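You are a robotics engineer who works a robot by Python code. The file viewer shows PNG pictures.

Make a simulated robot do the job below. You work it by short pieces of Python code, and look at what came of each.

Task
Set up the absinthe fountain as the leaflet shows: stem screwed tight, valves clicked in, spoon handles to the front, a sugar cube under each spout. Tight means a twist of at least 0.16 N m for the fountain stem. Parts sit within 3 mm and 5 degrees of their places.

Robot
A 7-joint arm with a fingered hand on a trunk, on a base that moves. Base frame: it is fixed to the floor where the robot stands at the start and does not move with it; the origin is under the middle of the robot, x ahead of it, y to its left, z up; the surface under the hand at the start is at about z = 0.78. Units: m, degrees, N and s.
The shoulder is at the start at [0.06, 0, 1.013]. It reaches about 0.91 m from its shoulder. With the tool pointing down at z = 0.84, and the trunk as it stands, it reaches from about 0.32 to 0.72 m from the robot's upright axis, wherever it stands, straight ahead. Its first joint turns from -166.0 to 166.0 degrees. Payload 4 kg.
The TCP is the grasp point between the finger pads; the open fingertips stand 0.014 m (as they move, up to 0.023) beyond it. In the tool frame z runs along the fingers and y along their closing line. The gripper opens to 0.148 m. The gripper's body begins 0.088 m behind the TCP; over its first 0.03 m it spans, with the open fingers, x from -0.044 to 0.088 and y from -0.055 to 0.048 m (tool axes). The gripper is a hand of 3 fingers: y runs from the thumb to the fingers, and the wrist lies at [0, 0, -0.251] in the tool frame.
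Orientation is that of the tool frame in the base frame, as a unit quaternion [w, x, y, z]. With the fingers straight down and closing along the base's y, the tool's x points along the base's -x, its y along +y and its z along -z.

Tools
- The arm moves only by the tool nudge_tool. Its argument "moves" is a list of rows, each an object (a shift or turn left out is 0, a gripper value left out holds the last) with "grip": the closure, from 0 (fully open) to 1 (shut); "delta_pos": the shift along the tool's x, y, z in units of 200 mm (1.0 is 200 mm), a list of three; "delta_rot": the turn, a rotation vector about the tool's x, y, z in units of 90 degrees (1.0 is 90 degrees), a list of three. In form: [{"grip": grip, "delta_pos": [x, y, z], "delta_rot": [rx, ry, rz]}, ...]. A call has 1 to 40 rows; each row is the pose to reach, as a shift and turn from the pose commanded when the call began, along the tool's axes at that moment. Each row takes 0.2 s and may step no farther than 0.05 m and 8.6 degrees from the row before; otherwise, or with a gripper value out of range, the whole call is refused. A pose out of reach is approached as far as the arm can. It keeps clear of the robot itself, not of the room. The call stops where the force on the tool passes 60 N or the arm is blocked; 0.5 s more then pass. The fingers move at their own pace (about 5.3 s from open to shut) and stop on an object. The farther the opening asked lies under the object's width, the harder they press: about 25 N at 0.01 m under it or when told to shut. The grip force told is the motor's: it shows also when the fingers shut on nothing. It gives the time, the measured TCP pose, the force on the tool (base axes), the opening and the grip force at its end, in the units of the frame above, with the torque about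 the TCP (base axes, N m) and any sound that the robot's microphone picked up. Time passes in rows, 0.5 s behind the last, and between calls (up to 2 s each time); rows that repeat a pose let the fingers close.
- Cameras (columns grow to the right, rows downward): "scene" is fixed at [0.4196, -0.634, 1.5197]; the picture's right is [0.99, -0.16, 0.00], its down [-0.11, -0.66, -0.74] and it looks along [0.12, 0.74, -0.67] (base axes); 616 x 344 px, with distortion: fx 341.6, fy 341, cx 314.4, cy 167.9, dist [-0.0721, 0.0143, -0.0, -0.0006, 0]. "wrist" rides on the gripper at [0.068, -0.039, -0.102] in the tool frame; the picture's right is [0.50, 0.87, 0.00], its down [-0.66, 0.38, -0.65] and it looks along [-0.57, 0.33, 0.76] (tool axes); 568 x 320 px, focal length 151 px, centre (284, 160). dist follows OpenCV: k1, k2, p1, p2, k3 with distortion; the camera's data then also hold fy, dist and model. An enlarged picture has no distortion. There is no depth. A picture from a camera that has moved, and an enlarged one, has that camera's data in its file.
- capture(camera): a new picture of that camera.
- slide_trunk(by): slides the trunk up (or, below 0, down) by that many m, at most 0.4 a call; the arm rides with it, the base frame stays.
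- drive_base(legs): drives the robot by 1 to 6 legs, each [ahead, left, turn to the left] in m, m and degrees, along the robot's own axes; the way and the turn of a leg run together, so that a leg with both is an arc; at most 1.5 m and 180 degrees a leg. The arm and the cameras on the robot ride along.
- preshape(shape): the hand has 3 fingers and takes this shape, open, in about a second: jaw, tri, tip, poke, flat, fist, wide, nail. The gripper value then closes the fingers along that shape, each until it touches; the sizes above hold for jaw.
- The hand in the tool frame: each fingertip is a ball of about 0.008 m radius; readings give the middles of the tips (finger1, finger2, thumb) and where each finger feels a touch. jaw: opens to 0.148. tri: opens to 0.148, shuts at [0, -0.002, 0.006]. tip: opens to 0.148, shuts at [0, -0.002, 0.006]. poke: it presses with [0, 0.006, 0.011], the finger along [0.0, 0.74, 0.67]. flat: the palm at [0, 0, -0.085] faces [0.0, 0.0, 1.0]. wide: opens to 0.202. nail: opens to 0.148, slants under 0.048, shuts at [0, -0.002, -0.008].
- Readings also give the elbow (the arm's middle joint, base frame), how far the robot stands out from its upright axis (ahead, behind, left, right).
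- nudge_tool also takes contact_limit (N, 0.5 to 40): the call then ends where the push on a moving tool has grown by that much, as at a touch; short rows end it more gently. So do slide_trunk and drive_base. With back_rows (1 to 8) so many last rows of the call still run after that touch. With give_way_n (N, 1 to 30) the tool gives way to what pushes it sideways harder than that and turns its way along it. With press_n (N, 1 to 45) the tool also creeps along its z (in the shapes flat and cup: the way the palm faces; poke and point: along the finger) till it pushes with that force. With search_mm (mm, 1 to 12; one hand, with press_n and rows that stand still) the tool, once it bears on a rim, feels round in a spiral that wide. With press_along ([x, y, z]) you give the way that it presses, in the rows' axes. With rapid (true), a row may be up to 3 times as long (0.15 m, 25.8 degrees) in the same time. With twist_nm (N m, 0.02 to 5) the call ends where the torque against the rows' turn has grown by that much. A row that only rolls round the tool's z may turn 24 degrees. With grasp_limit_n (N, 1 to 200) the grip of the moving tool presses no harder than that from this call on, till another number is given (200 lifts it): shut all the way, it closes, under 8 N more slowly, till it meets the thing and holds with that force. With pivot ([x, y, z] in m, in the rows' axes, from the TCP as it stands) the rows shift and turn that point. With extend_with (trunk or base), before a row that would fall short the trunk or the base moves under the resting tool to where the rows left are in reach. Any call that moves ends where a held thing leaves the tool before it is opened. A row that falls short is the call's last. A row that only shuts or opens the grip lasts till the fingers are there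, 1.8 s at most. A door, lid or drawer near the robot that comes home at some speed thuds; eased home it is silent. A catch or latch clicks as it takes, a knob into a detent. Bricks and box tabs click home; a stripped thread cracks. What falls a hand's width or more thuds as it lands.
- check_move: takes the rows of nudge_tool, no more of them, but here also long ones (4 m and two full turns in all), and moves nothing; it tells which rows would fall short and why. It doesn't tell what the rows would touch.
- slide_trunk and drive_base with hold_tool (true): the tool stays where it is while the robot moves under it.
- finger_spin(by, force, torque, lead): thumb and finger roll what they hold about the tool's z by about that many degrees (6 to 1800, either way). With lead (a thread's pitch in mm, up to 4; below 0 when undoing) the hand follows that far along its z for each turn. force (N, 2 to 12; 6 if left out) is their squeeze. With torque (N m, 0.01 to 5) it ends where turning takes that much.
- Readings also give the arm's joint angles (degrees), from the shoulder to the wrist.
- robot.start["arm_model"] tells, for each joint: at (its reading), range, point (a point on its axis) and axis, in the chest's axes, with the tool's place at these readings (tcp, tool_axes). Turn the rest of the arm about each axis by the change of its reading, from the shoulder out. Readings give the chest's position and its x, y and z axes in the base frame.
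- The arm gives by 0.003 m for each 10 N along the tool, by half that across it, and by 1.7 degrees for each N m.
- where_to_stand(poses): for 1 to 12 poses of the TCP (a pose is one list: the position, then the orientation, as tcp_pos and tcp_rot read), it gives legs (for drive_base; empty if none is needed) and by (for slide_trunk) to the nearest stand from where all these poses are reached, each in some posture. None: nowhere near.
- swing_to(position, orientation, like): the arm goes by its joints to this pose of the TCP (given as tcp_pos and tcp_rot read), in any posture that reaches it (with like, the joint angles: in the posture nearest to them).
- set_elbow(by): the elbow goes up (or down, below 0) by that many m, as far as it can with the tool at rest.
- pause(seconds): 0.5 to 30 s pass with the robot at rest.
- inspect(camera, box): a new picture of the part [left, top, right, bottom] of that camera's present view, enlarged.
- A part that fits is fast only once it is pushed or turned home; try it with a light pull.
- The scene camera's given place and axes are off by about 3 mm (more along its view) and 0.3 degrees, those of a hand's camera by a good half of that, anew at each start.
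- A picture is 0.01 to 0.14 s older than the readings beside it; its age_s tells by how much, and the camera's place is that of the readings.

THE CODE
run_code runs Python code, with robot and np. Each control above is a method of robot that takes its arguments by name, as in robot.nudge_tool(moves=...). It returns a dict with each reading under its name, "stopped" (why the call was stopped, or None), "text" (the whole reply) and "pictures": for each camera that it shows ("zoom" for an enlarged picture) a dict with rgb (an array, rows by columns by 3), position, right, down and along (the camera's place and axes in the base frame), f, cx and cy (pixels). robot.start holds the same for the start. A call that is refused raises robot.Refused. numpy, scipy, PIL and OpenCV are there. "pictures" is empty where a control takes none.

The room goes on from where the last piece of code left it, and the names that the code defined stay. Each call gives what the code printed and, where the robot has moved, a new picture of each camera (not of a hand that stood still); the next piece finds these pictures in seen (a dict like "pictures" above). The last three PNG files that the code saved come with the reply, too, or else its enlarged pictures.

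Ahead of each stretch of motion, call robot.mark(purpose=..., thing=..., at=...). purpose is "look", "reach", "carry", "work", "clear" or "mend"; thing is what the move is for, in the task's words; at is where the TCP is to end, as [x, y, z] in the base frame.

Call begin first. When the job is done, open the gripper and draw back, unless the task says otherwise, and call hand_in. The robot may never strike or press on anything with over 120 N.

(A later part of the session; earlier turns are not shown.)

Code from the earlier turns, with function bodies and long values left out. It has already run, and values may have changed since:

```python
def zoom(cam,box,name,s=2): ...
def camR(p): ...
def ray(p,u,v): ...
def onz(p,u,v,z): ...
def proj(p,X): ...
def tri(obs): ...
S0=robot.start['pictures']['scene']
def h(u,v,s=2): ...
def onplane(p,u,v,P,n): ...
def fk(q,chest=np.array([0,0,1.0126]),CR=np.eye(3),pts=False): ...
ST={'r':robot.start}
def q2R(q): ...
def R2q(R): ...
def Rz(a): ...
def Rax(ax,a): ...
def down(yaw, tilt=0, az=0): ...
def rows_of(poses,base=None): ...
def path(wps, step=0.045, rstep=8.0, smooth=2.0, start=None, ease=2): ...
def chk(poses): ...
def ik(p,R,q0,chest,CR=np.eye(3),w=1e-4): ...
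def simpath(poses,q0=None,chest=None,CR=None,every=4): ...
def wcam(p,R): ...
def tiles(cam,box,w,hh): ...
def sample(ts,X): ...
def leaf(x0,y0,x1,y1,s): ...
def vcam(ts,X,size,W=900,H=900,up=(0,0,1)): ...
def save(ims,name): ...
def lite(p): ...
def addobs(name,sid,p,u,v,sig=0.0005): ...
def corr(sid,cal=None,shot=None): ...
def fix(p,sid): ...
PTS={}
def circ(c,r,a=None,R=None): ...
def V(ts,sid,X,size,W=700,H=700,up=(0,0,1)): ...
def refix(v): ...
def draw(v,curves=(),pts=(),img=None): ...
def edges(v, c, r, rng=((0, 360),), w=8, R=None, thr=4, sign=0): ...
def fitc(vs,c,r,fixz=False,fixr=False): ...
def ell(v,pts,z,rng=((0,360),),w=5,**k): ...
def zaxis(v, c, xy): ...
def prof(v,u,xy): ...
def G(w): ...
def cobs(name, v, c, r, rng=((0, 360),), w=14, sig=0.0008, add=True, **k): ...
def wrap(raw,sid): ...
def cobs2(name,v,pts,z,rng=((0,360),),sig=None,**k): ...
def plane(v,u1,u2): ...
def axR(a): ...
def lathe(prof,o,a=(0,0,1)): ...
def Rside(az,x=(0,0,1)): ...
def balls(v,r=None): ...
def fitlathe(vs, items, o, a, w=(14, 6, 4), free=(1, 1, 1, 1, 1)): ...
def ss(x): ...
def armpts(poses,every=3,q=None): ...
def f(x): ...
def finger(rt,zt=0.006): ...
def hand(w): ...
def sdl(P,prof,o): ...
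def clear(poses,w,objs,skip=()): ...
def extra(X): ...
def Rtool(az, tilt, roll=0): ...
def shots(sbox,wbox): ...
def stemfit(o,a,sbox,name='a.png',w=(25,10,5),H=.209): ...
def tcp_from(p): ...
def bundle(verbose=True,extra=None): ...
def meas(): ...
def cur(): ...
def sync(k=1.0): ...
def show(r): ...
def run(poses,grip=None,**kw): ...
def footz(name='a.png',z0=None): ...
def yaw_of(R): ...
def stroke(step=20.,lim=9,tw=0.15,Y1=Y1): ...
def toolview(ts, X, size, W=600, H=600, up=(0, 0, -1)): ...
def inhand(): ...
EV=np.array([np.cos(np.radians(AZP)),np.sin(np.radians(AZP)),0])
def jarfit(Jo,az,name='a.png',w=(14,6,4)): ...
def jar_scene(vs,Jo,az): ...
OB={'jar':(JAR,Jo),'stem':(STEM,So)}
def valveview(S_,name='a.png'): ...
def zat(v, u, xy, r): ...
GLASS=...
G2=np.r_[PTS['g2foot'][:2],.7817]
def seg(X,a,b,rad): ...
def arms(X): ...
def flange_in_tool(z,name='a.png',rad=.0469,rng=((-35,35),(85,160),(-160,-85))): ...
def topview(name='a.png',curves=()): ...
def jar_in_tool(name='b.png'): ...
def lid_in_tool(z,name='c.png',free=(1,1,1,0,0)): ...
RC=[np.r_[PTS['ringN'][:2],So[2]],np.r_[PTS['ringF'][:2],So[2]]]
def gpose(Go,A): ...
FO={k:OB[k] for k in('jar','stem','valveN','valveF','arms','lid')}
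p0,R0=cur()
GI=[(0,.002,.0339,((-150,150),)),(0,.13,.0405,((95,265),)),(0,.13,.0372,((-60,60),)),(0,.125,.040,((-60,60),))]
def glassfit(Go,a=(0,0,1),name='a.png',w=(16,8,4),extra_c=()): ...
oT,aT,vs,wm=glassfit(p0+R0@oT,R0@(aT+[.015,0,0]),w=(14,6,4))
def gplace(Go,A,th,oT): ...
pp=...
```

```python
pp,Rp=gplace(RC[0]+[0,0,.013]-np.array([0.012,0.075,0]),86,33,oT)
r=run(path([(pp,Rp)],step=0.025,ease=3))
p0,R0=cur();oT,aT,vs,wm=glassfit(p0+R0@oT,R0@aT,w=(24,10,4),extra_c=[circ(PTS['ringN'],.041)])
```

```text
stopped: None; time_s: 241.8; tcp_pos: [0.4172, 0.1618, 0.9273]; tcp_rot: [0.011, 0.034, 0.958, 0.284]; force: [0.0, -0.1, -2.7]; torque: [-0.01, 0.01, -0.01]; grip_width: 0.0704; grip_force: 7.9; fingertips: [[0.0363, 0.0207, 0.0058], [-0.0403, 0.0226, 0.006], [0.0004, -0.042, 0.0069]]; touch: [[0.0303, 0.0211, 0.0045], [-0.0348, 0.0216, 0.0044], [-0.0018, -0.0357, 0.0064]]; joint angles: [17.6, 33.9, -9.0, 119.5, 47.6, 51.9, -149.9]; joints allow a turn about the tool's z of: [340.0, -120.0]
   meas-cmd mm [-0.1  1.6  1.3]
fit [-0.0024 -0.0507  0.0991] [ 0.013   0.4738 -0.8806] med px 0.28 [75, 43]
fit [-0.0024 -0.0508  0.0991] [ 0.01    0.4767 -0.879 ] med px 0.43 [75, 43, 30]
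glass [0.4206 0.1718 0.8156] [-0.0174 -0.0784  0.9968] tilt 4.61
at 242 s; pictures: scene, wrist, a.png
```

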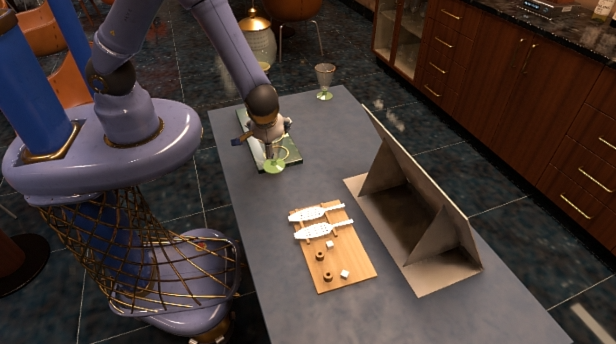

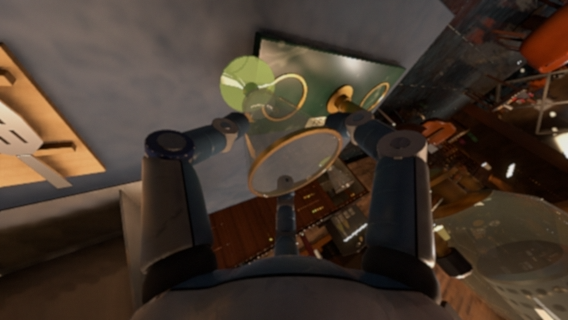

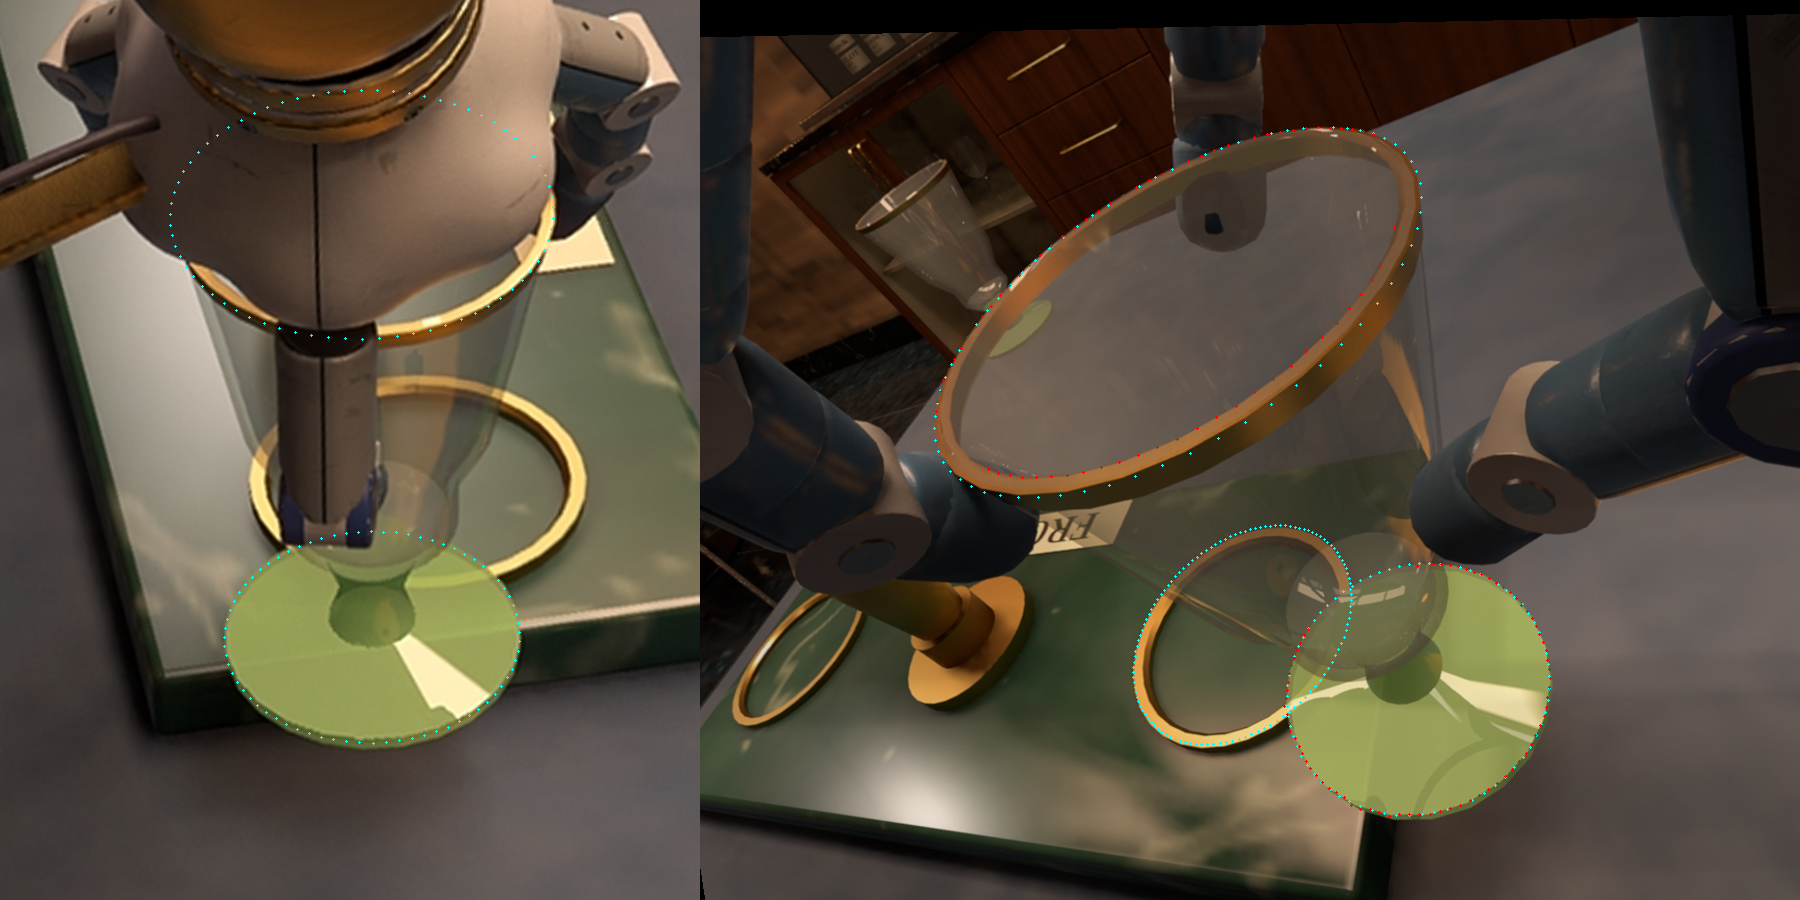

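```python
pp,Rp=gplace(RC[0]+[0,0,.0075],86,31.5,oT);clear([[pp,Rp]],.072,FO)
r=run(path([(pp,Rp)],step=0.018,ease=3))
p0,R0=cur();oT,aT,vs,wm=glassfit(p0+R0@oT,R0@aT,w=(16,8,4),extra_c=[circ(PTS['ringN'],.041)])
def ring_off(k,wm,oT,vs,name='b.png'):
    p0,R0=cur();Rm=meas()[1];X=RC[k]+[0,0,.003];c=Rm.T@(X-p0);v=toolview(wm,c,.11,800,800,up=Rm.T@[0,0,1.])
    c,_,E=fitlathe([v],[(0,0,.0409,((50,310),))],c,Rm.T@[0,0,1.],w=(10,5,3),free=(1,1,1,0,0))
    d=Rm@(oT-c)+[0,0,.003];print('foot - ring (mm)',(d*1000).round(1))
    cs,_,Es=cobs('foot',vs,RC[k]+d+[0,0,.002],.0339,((50,130),(-130,-50)),w=4,add=False);print('scene (mm)',((cs-RC[k])*1000).round(1))
    save([draw(v,[],E[0]),draw(vs,[],Es)],name);return d,cs-RC[k]
d,ds=ring_off(0,wm,oT,vs)
```

```text
clearance valveN (0.0502, 0, 'palm')
  clearance arms (0.0109, 0, 'palm')
stopped: None; time_s: 243.6; tcp_pos: [0.4279, 0.2361, 0.9199]; tcp_rot: [0.013, 0.034, 0.961, 0.274]; force: [-0.8, 0.3, -1.9]; torque: [-0.03, 0.03, 0.0]; grip_width: 0.0701; grip_force: 7.7; fingertips: [[0.0363, 0.0207, 0.0058], [-0.0403, 0.0226, 0.006], [0.0004, -0.042, 0.0069]]; touch: [[0.032, 0.0204, 0.0048], [-0.035, 0.0228, 0.0033], [-0.0021, -0.0362, 0.0071]]; joint angles: [9.1, 32.8, -5.2, 122.9, 53.6, 44.2, -145.4]; joints allow a turn about the tool's z of: [330.0, -130.0]
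   meas-cmd mm [-1.5  0.2 -0.3]
fit [-0.0019 -0.0493  0.0993] [ 0.034   0.4375 -0.8986] med px 0.58 [73, 43]
fit [-0.0018 -0.0492  0.0992] [ 0.0361  0.4328 -0.9008] med px 0.61 [72, 43, 29]
glass [0.4323 0.2463 0.8099] [-0.0501 -0.1042  0.9933] tilt 6.64
fit [-0.0014 -0.0528  0.1022] [-0.0064  0.5276 -0.8495] med px 0.47 [54]
foot - ring (mm) [0.5 1.4 7.5]
foot S [0.4329 0.246  0.8112] 0.03422 0.25 40
scene (mm) [0.5 1.7 9.5]
at 244 s; pictures: scene, wrist, a.png, b.png
```

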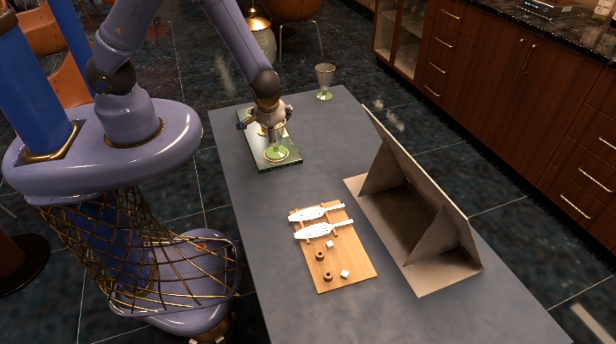

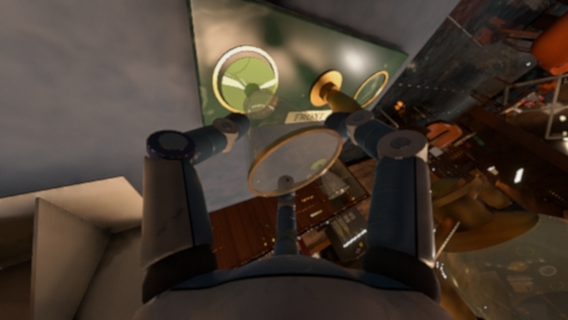

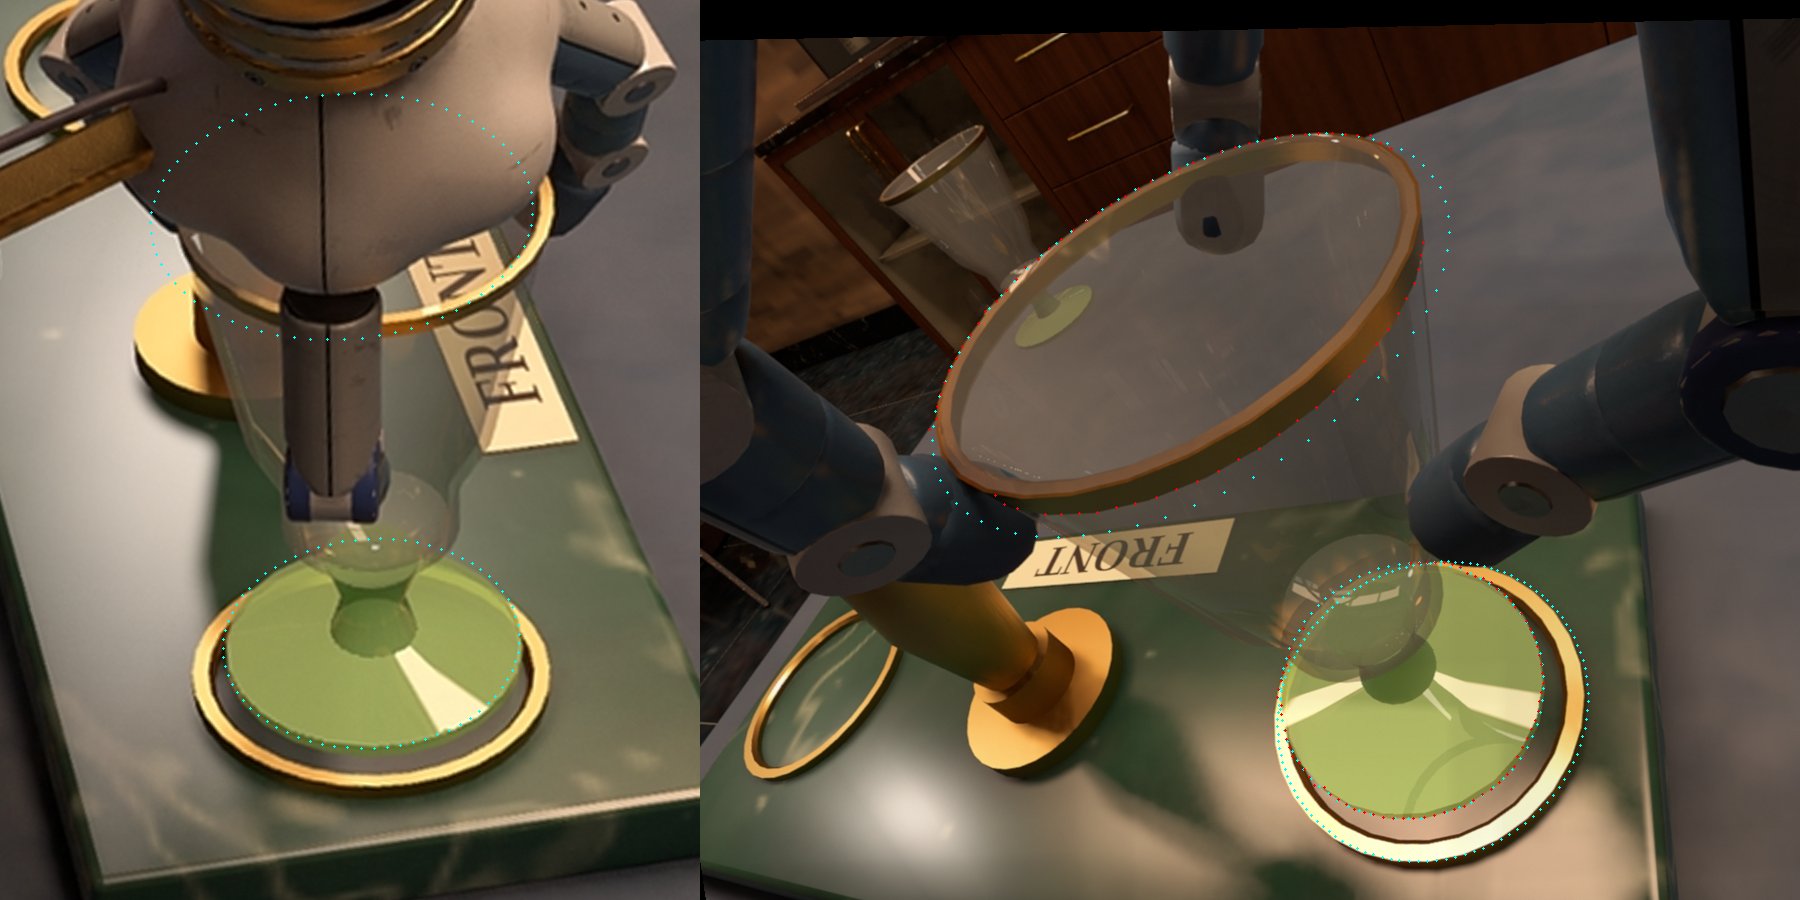

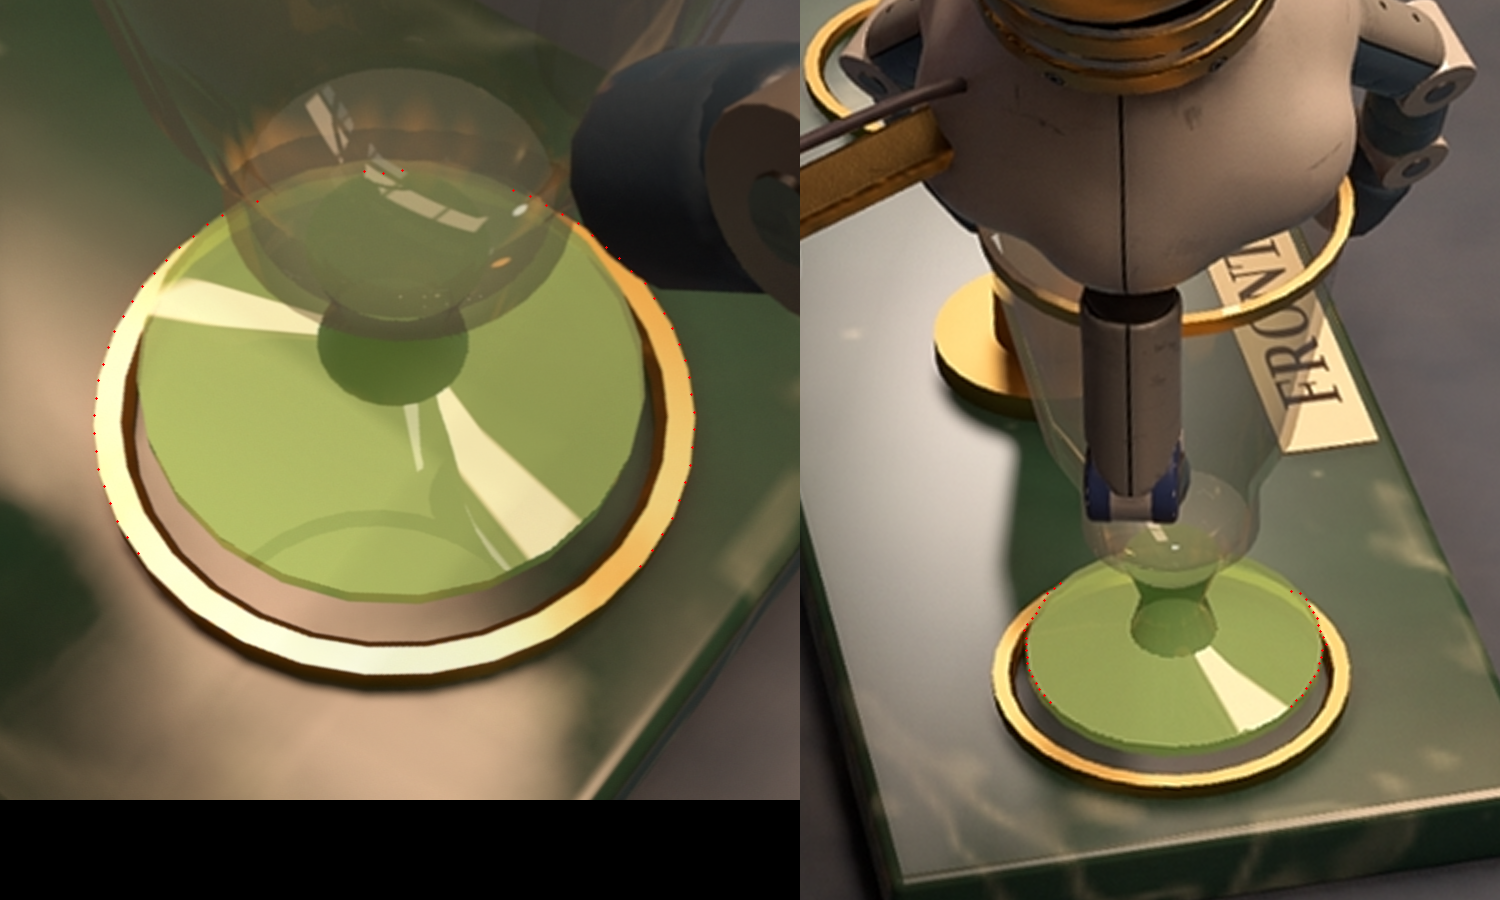

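```python
p0,R0=cur();p1=p0+[-.0005,-.0013,-.002]
r=run([[p1,R0]]+path([(p1-[0,0,.006],R0)],step=0.001,start=(p1,R0),ease=0),contact_limit=2)
p0,R0=cur()
robot.mark(purpose='clear',thing='glass',at=(p0-R0[:,2]*.08).tolist())
r=run([[p0,R0,G(.104)]])
oT,aT,vs,wm=glassfit(RC[0],w=(10,6,4),extra_c=[circ(PTS['ringN'],.041)])
d,ds=ring_off(0,wm,oT,vs)
```

```text
stopped: stopped in row 8: the force on the tool changed by as much as was asked; the commanded pose now lies on the row's line, as far along as the tool got; time_s: 245.9; tcp_pos: [0.4292, 0.2333, 0.914]; tcp_rot: [0.012, 0.033, 0.962, 0.269]; force: [0.6, -0.3, -1.3]; torque: [-0.03, 0.02, -0.02]; grip_width: 0.0694; grip_force: 8.8; fingertips: [[0.0363, 0.0207, 0.0058], [-0.039, 0.0246, 0.0063], [0.0001, -0.0413, 0.007]]; touch: [[0.0319, 0.021, 0.0042], [-0.0336, 0.0226, 0.0038], [-0.0011, -0.0337, 0.0079]]; joint angles: [9.2, 33.5, -5.0, 122.8, 53.7, 43.4, -145.8]; joints allow a turn about the tool's z of: [330.0, -130.0]
   meas-cmd mm [ 0.7 -1.4  1.9]
stopped: None; time_s: 247.4; tcp_pos: [0.4293, 0.2333, 0.9138]; tcp_rot: [0.012, 0.033, 0.962, 0.269]; force: [-0.7, -0.1, -0.1]; mean force: [0.33, 0.25, -0.37]; torque: [-0.01, 0.01, -0.02]; grip_width: 0.105; grip_force: 0.0; fingertips: [[0.0519, 0.0303, 0.0056], [-0.0529, 0.0304, 0.0057], [-0.0012, -0.0599, 0.0058]]; joint angles: [9.3, 33.6, -5.0, 122.8, 53.8, 43.4, -145.9]; joints allow a turn about the tool's z of: [330.0, -130.0]
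   meas-cmd mm [ 0.1  0.  -0.2]
fit [-0.003  -0.0508  0.1006] [ 0.017   0.4941 -0.8692] med px 0.4 [75, 43]
fit [-0.003  -0.0508  0.1006] [ 0.0116  0.5015 -0.8651] med px 0.55 [75, 43, 10]
glass [0.4334 0.2418 0.8016] [-0.0183 -0.0189  0.9997] tilt 1.51
fit [-0.0015 -0.0481  0.0981] [-0.0053  0.5188 -0.8549] med px 0.25 [63]
foot - ring (mm) [ 1.4 -1.1 -0.5]
foot S [0.4339 0.2439 0.8032] 0.03396 0.092 40
scene (mm) [ 1.6 -0.3  1.5]
at 247 s; pictures: scene, wrist, a.png, b.png
```

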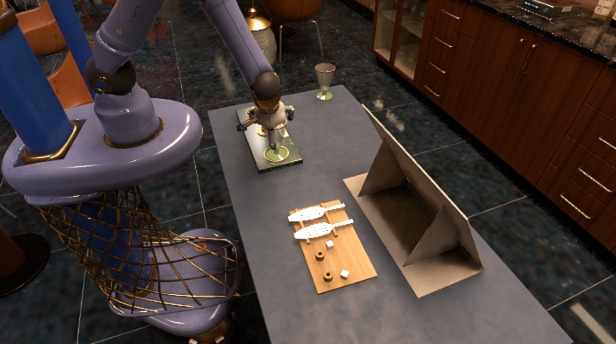

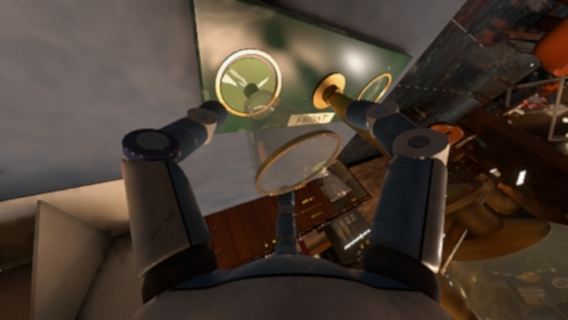

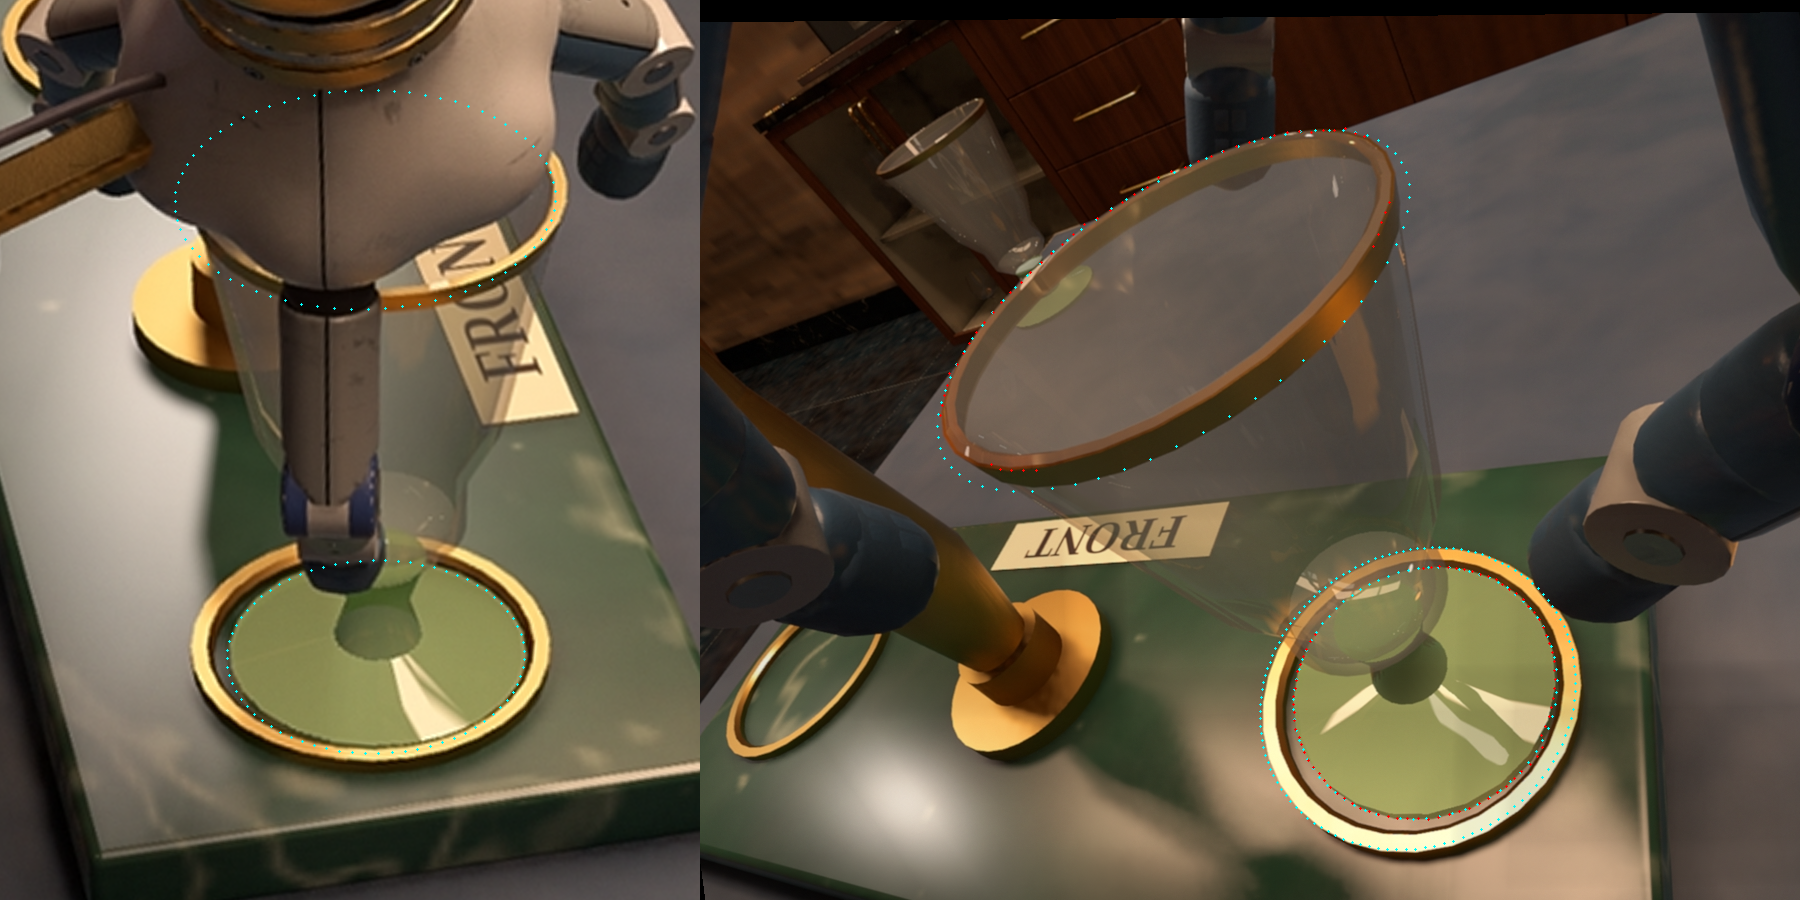

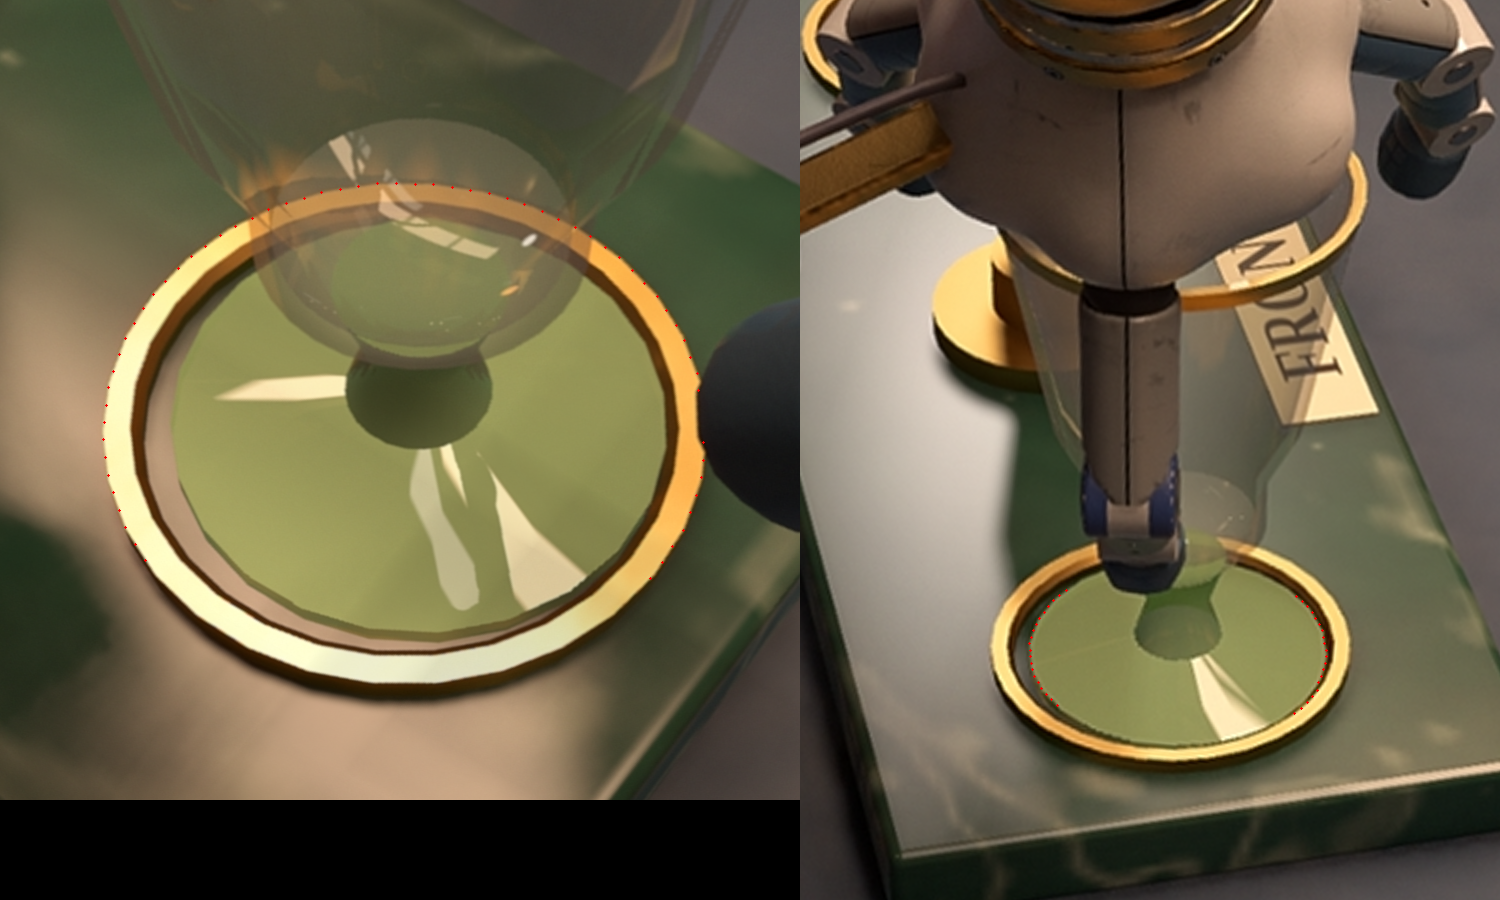

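```python
GP=[RC[0]+[.0015,-.001,0],RC[1].copy()];OB['g1']=(GLASS,GP[0])
print('chair leg',onz(S0,135,140,0),onz(S0,120,150,0),onz(S0,128,120,.45),onz(S0,50,163,.42))
p0,R0=cur();TH=37;pg,Rg=gpose(G2,0)
ph=np.array([0.50,0.36,1.31]);dv=EV*0.23
ps=path([(p0-R0[:,2]*.07-EV*.012,R0),(p0-R0[:,2]*.16-EV*.02,R0),([0.43,0.17,1.27],Rtool(50,25,-90)),(ph,Rtool(5,25,-90))],step=0.036,smooth=2,ease=3)
clear(ps,.105,OB);q=armpts(ps,5)
clear([[ph+dv*t,ps[-1][1]] for t in np.linspace(0,1,12)],.105,OB)
def armclear(poses,q=None,ch=None,objs=None):
    q=np.array(ST['r']['joint angles'] if q is None else q);ch=np.array(ST['r']['chest position']) if ch is None else ch;CR=np.array(ST['r']['chest axes']).T;best=(9,)
    for i,P in enumerate(poses):
        q,e=ik(P[0],P[1],q,ch,CR);PP=fk(q,ch,CR,True)[2];X=np.vstack([np.linspace(PP[1],PP[3],8),np.linspace(PP[3],PP[4],4),np.linspace(PP[4],PP[5],12)])
        for n,(pr,o) in (objs or OB).items():
            d=((pr(X) if callable(pr) else sdl(X,pr,o))-.05).min()
            if d<best[0]: best=(round(float(d),3),i,n)
    print('  arm clearance',best,'end q',q.round(),round(e,4));return q
armclear(ps)
ch2=np.array(ST['r']['chest position'])+dv
ps2=path([(pg-Rg[:,2]*.13,Rg),(pg,Rg)],start=(ph+dv,ps[-1][1]));clear(ps2,.11,OB);q=armclear(ps2,q,ch2)
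pp,Rp=gplace(RC[1]+[0,0,.008],-68,32,np.array([0,-.053,.098]))
ps3=path([(pg+[0,0,.035],Rg),(pp+EV*.09+[0.02,0,.005],Rp),(pp,Rp)],start=(pg,Rg));clear(ps3,.072,FO);armclear(ps3,q,ch2);armpts([],1)
```

```text
chair leg [-0.5801  1.5694  0.    ] [-0.6638  1.4624  0.    ] [-0.3698  1.1235  0.45  ] [-0.7073  0.8346  0.42  ]
  clearance valveN (0.0563, 0, 'palm')
  clearance g1 (0.002, 0, 'tip1')
  clearance arms (0.0185, 0, 'palm')
0 [0.429 0.228 0.921] [   9.   32.   -6.  122.   52.   45. -145.] elbow [0.26 0.15 1.41] wrist [0.419 0.098 1.135] 0.0
5 [0.427 0.139 1.041] [  14.   21.  -15.  113.   37.   66. -136.] elbow [0.19 0.15 1.45] wrist [0.416 0.009 1.255] 0.0
10 [0.429 0.16  1.213] [  8.  -2. -14. 107.  27.  73. -89.] elbow [0.07 0.18 1.48] wrist [0.373 0.062 1.437] 0.0001
15 [0.47  0.279 1.293] [  0.  -6.   7.  96.   9.  66. -19.] elbow [0.05 0.2  1.49] wrist [0.373 0.235 1.52 ] 0.0001
19 [0.5  0.36 1.31] [ -9.   4.  16.  82. -10.  70.  22.] elbow [0.11 0.21 1.48] wrist [0.394 0.351 1.537] 0.0
  clearance lid (0.0552, 1, 'tip2')
  arm clearance (0.124, 0, 'arms') end q [ -9.   4.  16.  82. -10.  70.  22.] 0.0
  clearance g2 (0.0096, 11, 'tip1')
  arm clearance (0.108, 12, 'valveF') end q [-26.  57.  -7.  80. -45.  13.  65.] 0.0
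  clearance valveF (0.0501, 13, 'palm')
  clearance arms (0.0108, 13, 'palm')
  arm clearance (0.114, 0, 'valveF') end q [-59.  37. -29. 120. -25.  36. 123.] 0.0
at 247 s; pictures: none, as the robot has not moved
```

```python
pg,Rg=gpose(G2,-22)
ps=path([(p0-R0[:,2]*.07-EV*.006+[.002,0,0],R0),(p0-R0[:,2]*.16-EV*.02,R0),([0.43,0.17,1.27],Rtool(50,25,-90)),(ph,Rtool(0,25,-90))],step=0.036,smooth=2,ease=3)
clear(ps,.122,OB)
r=run([[p0,R0,G(.124)]]+ps[:5])
robot.mark(purpose='reach',thing='glass',at=pg.tolist())
r=run(ps[5:],grip=G(.112))
r=show(robot.drive_base(legs=[[float(dv[0]),float(dv[1]),0]]));sync();print(r['chest position'])
ps=path([(pg-Rg[:,2]*.14,Rg),(pg-Rg[:,2]*.06,Rg)],step=0.038,smooth=2,ease=2)
ps+=path([(pg,Rg)],step=0.016,start=ps[-1][:2],ease=1)
clear(ps,.11,OB);armclear(ps);chk(ps)
```

```text
clearance valveN (0.0558, 0, 'palm')
  clearance g1 (0.0105, 0, 'tip1')
  clearance arms (0.0179, 0, 'palm')
  clearance lid (0.0522, 20, 'tip2')
stopped: None; time_s: 249.8; tcp_pos: [0.4278, 0.1617, 1.0082]; tcp_rot: [0.012, 0.033, 0.962, 0.269]; force: [-0.4, 0.8, 0.1]; torque: [0.01, 0.02, 0.03]; grip_width: 0.1226; grip_force: 0.0; fingertips: [[0.0601, 0.0347, 0.0063], [-0.0613, 0.0346, 0.0051], [0.0001, -0.0702, 0.0062]]; joint angles: [13.7, 23.1, -11.7, 116.8, 40.0, 59.8, -137.5]; joints allow a turn about the tool's z of: [330.0, -40.0]
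   meas-cmd mm [-0.4 -0.5 -2.7]
stopped: None; time_s: 253.4; tcp_pos: [0.5002, 0.36, 1.3133]; tcp_rot: [0.149, 0.692, 0.69, 0.151]; force: [-0.1, 0.2, -0.3]; torque: [-0.01, -0.03, 0.0]; grip_width: 0.111; grip_force: 0.1; fingertips: [[0.0556, 0.0323, 0.0066], [-0.0545, 0.0329, 0.0058], [0.0, -0.0638, 0.0057]]; joint angles: [-8.5, 5.0, 18.7, 80.9, -12.9, 72.4, 28.5]; joints allow a turn about the tool's z of: [140.0, -200.0]
   meas-cmd mm [ 0.2 -0.   3.3]
stopped: None; time_s: 255.8; tcp_pos: [0.4544, 0.5877, 1.3121]; tcp_rot: [0.15, 0.691, 0.691, 0.152]; force: [-0.5, 0.6, 0.4]; torque: [0.02, 0.0, -0.03]; grip_width: 0.111; grip_force: 0.1; fingertips: [[0.0556, 0.0323, 0.0066], [-0.0545, 0.0329, 0.0058], [0.0, -0.0638, 0.0057]]; joint angles: [-8.4, 4.9, 18.7, 81.2, -12.8, 72.2, 28.3]
[-0.0564, 0.419, 1.1485]
  clearance g2 (0.0103, 17, 'tip1')
  arm clearance (0.134, 18, 'lid') end q [-26.  62.   1.  69. -54.  35.  90.] 0.0
19 every row is in reach
fingertips at the last pose, as now bent (base frame): [[0.711, 0.663, 0.906], [0.67, 0.561, 0.906], [0.619, 0.641, 0.848]]
at 256 s; pictures: scene, wrist
```

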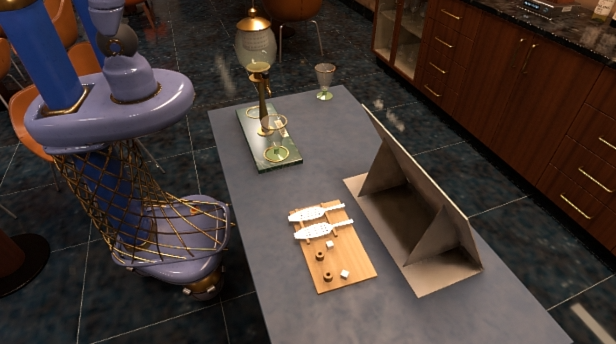

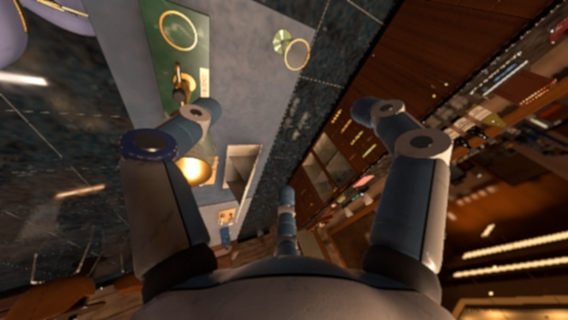

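```python
r=run(ps)
GI=[(0,.002,.0339,((-150,150),)),(0,.13,.0405,((66,294),))]
def glassfit(Go,a=(0,0,1),name='a.png',w=(16,8,4),extra_c=()):
    u=proj(S0,Go+[0,0,.06])[0].astype(int);sm,wm,sid=shots([u[0]-50,u[1]-45,u[0]+50,u[1]+45],[150,0,400,215])
    vs=V(sm,'S',Go+[0,0,.06],.2,700,900);p0,R0=cur();vw=toolview(wm,R0.T@(Go+[0,0,.09]-p0),.17,1100,900)
    oT,aT,E=fitlathe([vw],GI,R0.T@(Go-p0),R0.T@np.array(a,float),w=w)
    Rm=meas()[1];o,a=p0+Rm@oT,Rm@aT;print('glass',o,a,'tilt',np.degrees(np.arccos(a[2])).round(2))
    save([draw(vs,lathe([GLASS[1],GLASS[-1]],o,a)),draw(vw,lathe([GLASS[1],GLASS[-1]],oT,aT)+[(c-p0)@Rm for c in extra_c],E[0])],name);return oT,aT,vs,wm
oT0,aT0,vs,wm=glassfit(G2);print(G2,Rg.T@(G2-pg))
```

```text
stopped: None; time_s: 260.0; tcp_pos: [0.6635, 0.6223, 0.8929]; tcp_rot: [0.262, 0.786, 0.532, 0.176]; force: [0.3, 0.0, -0.5]; torque: [-0.01, 0.02, 0.01]; grip_width: 0.111; grip_force: 0.0; fingertips: [[0.0556, 0.0323, 0.0066], [-0.0545, 0.0329, 0.0058], [0.0, -0.0638, 0.0057]]; joint angles: [-25.6, 61.3, 1.3, 69.6, -54.0, 34.9, 89.7]; joints allow a turn about the tool's z of: [150.0, -270.0]
   meas-cmd mm [-0.2 -0.9  1.7]
fit [ 0.0017 -0.0657  0.0903] [-0.0003  0.5978 -0.8017] med px 0.47 [75, 57]
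glass [0.6656 0.6237 0.7799] [-0.0006  0.0022  1.    ] tilt 0.13
[0.666  0.6223 0.7817] [-0.     -0.064   0.0889]
at 260 s; pictures: scene, wrist, a.png
```

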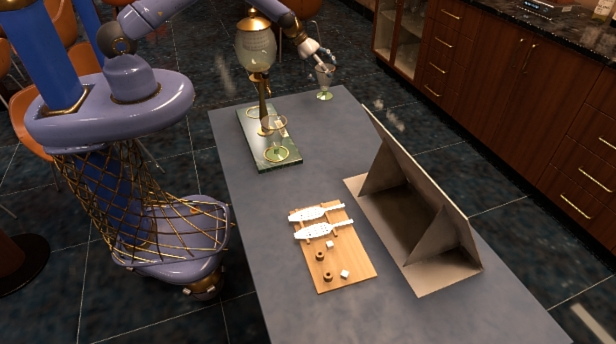

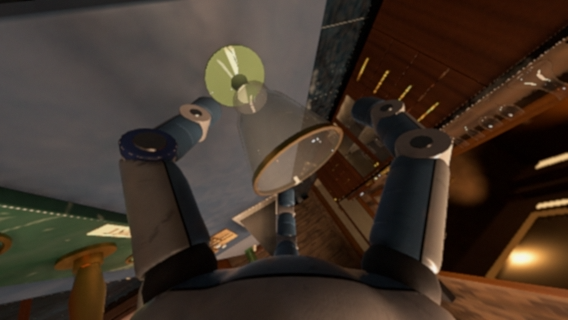

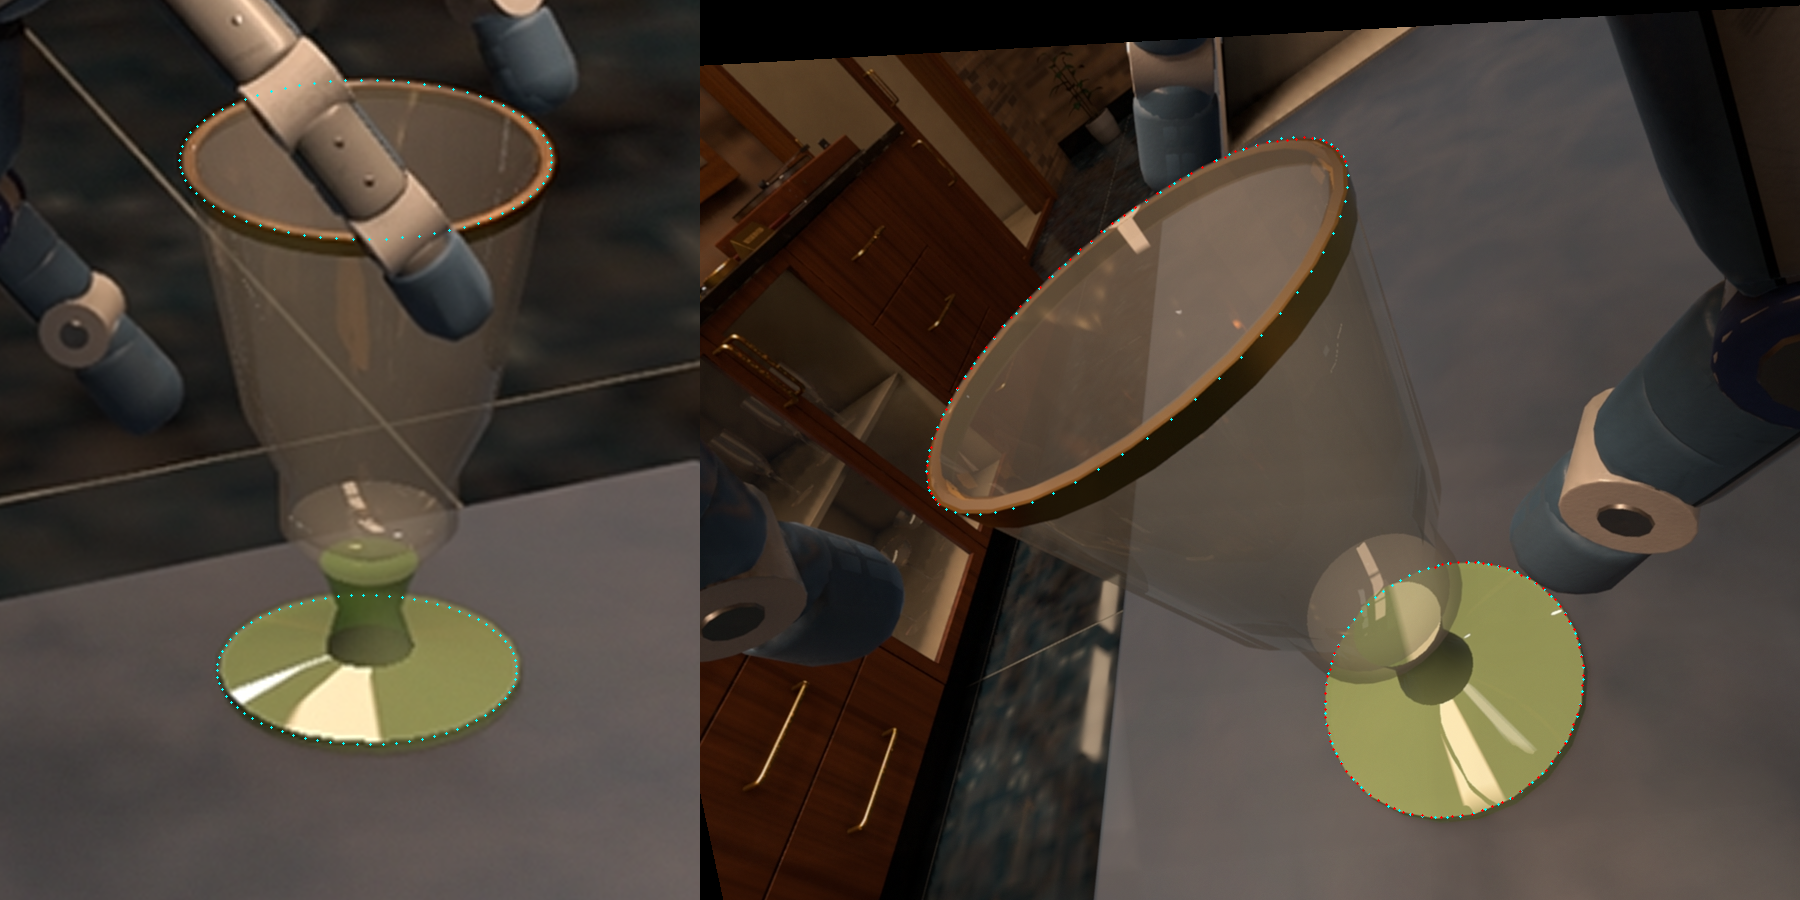

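```python
p0,R0=cur();pg=p0+R0@(oT0-[0,-.064,.0889])*.85
r=run([[pg,R0,None],[pg,R0,1.0],[pg,R0,1.0],[pg,R0,1.0]],grasp_limit_n=8)
assert r.get('touch') and all(t is not None for t in r['touch'])
pp,Rp=gplace(RC[1],-68,32,np.array([0,-.053,.098]))
robot.mark(purpose='carry',thing='glass',at=pp.tolist())
p0,R0=cur();r=run(path([(p0+[0,0,.036],R0)],step=0.009))
p0,R0=cur();oT,aT,vs,wm=glassfit(p0+R0@[-.001,-.055,.097],R0@[0,.51,-.86],w=(30,14,6,4))
```

```text
stopped: None; time_s: 262.7; tcp_pos: [0.6635, 0.6246, 0.8913]; tcp_rot: [0.261, 0.786, 0.532, 0.177]; force: [0.1, -0.1, -0.7]; mean force: [-0.1, -0.14, 0.02]; torque: [0.06, 0.03, -0.01]; grip_width: 0.0742; grip_force: 7.8; fingertips: [[0.0384, 0.0207, 0.0054], [-0.0381, 0.0215, 0.0054], [0.0001, -0.0457, 0.0047]]; touch: [[0.0326, 0.0205, 0.0037], [-0.0326, 0.021, 0.0047], [0.0001, -0.0401, 0.008]]; joint angles: [-25.8, 61.6, 1.3, 69.4, -54.0, 34.8, 89.8]; joints allow a turn about the tool's z of: [150.0, -270.0]
   meas-cmd mm [-0.3  0.2  1.5]
stopped: None; time_s: 264.5; tcp_pos: [0.6636, 0.6232, 0.9254]; tcp_rot: [0.261, 0.786, 0.532, 0.177]; force: [0.0, 0.8, -2.1]; torque: [0.01, 0.02, 0.0]; grip_width: 0.0722; grip_force: 7.2; fingertips: [[0.0373, 0.021, 0.0066], [-0.0391, 0.0203, 0.0057], [-0.0006, -0.0446, 0.0057]]; touch: [[0.0333, 0.0207, 0.0044], [-0.0325, 0.0203, 0.0035], [-0.0009, -0.0379, 0.0075]]; joint angles: [-25.0, 57.8, 2.6, 70.3, -52.3, 37.1, 86.6]; joints allow a turn about the tool's z of: [150.0, -260.0]
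   meas-cmd mm [-0.1 -1.3 -0.8]
fit [ 0.0001 -0.0566  0.0963] [-0.0011  0.5213 -0.8533] med px 0.41 [75, 57]
glass [0.6752 0.6197 0.815 ] [-0.087   0.033   0.9957] tilt 5.34
at 264 s; pictures: scene, wrist, a.png
```

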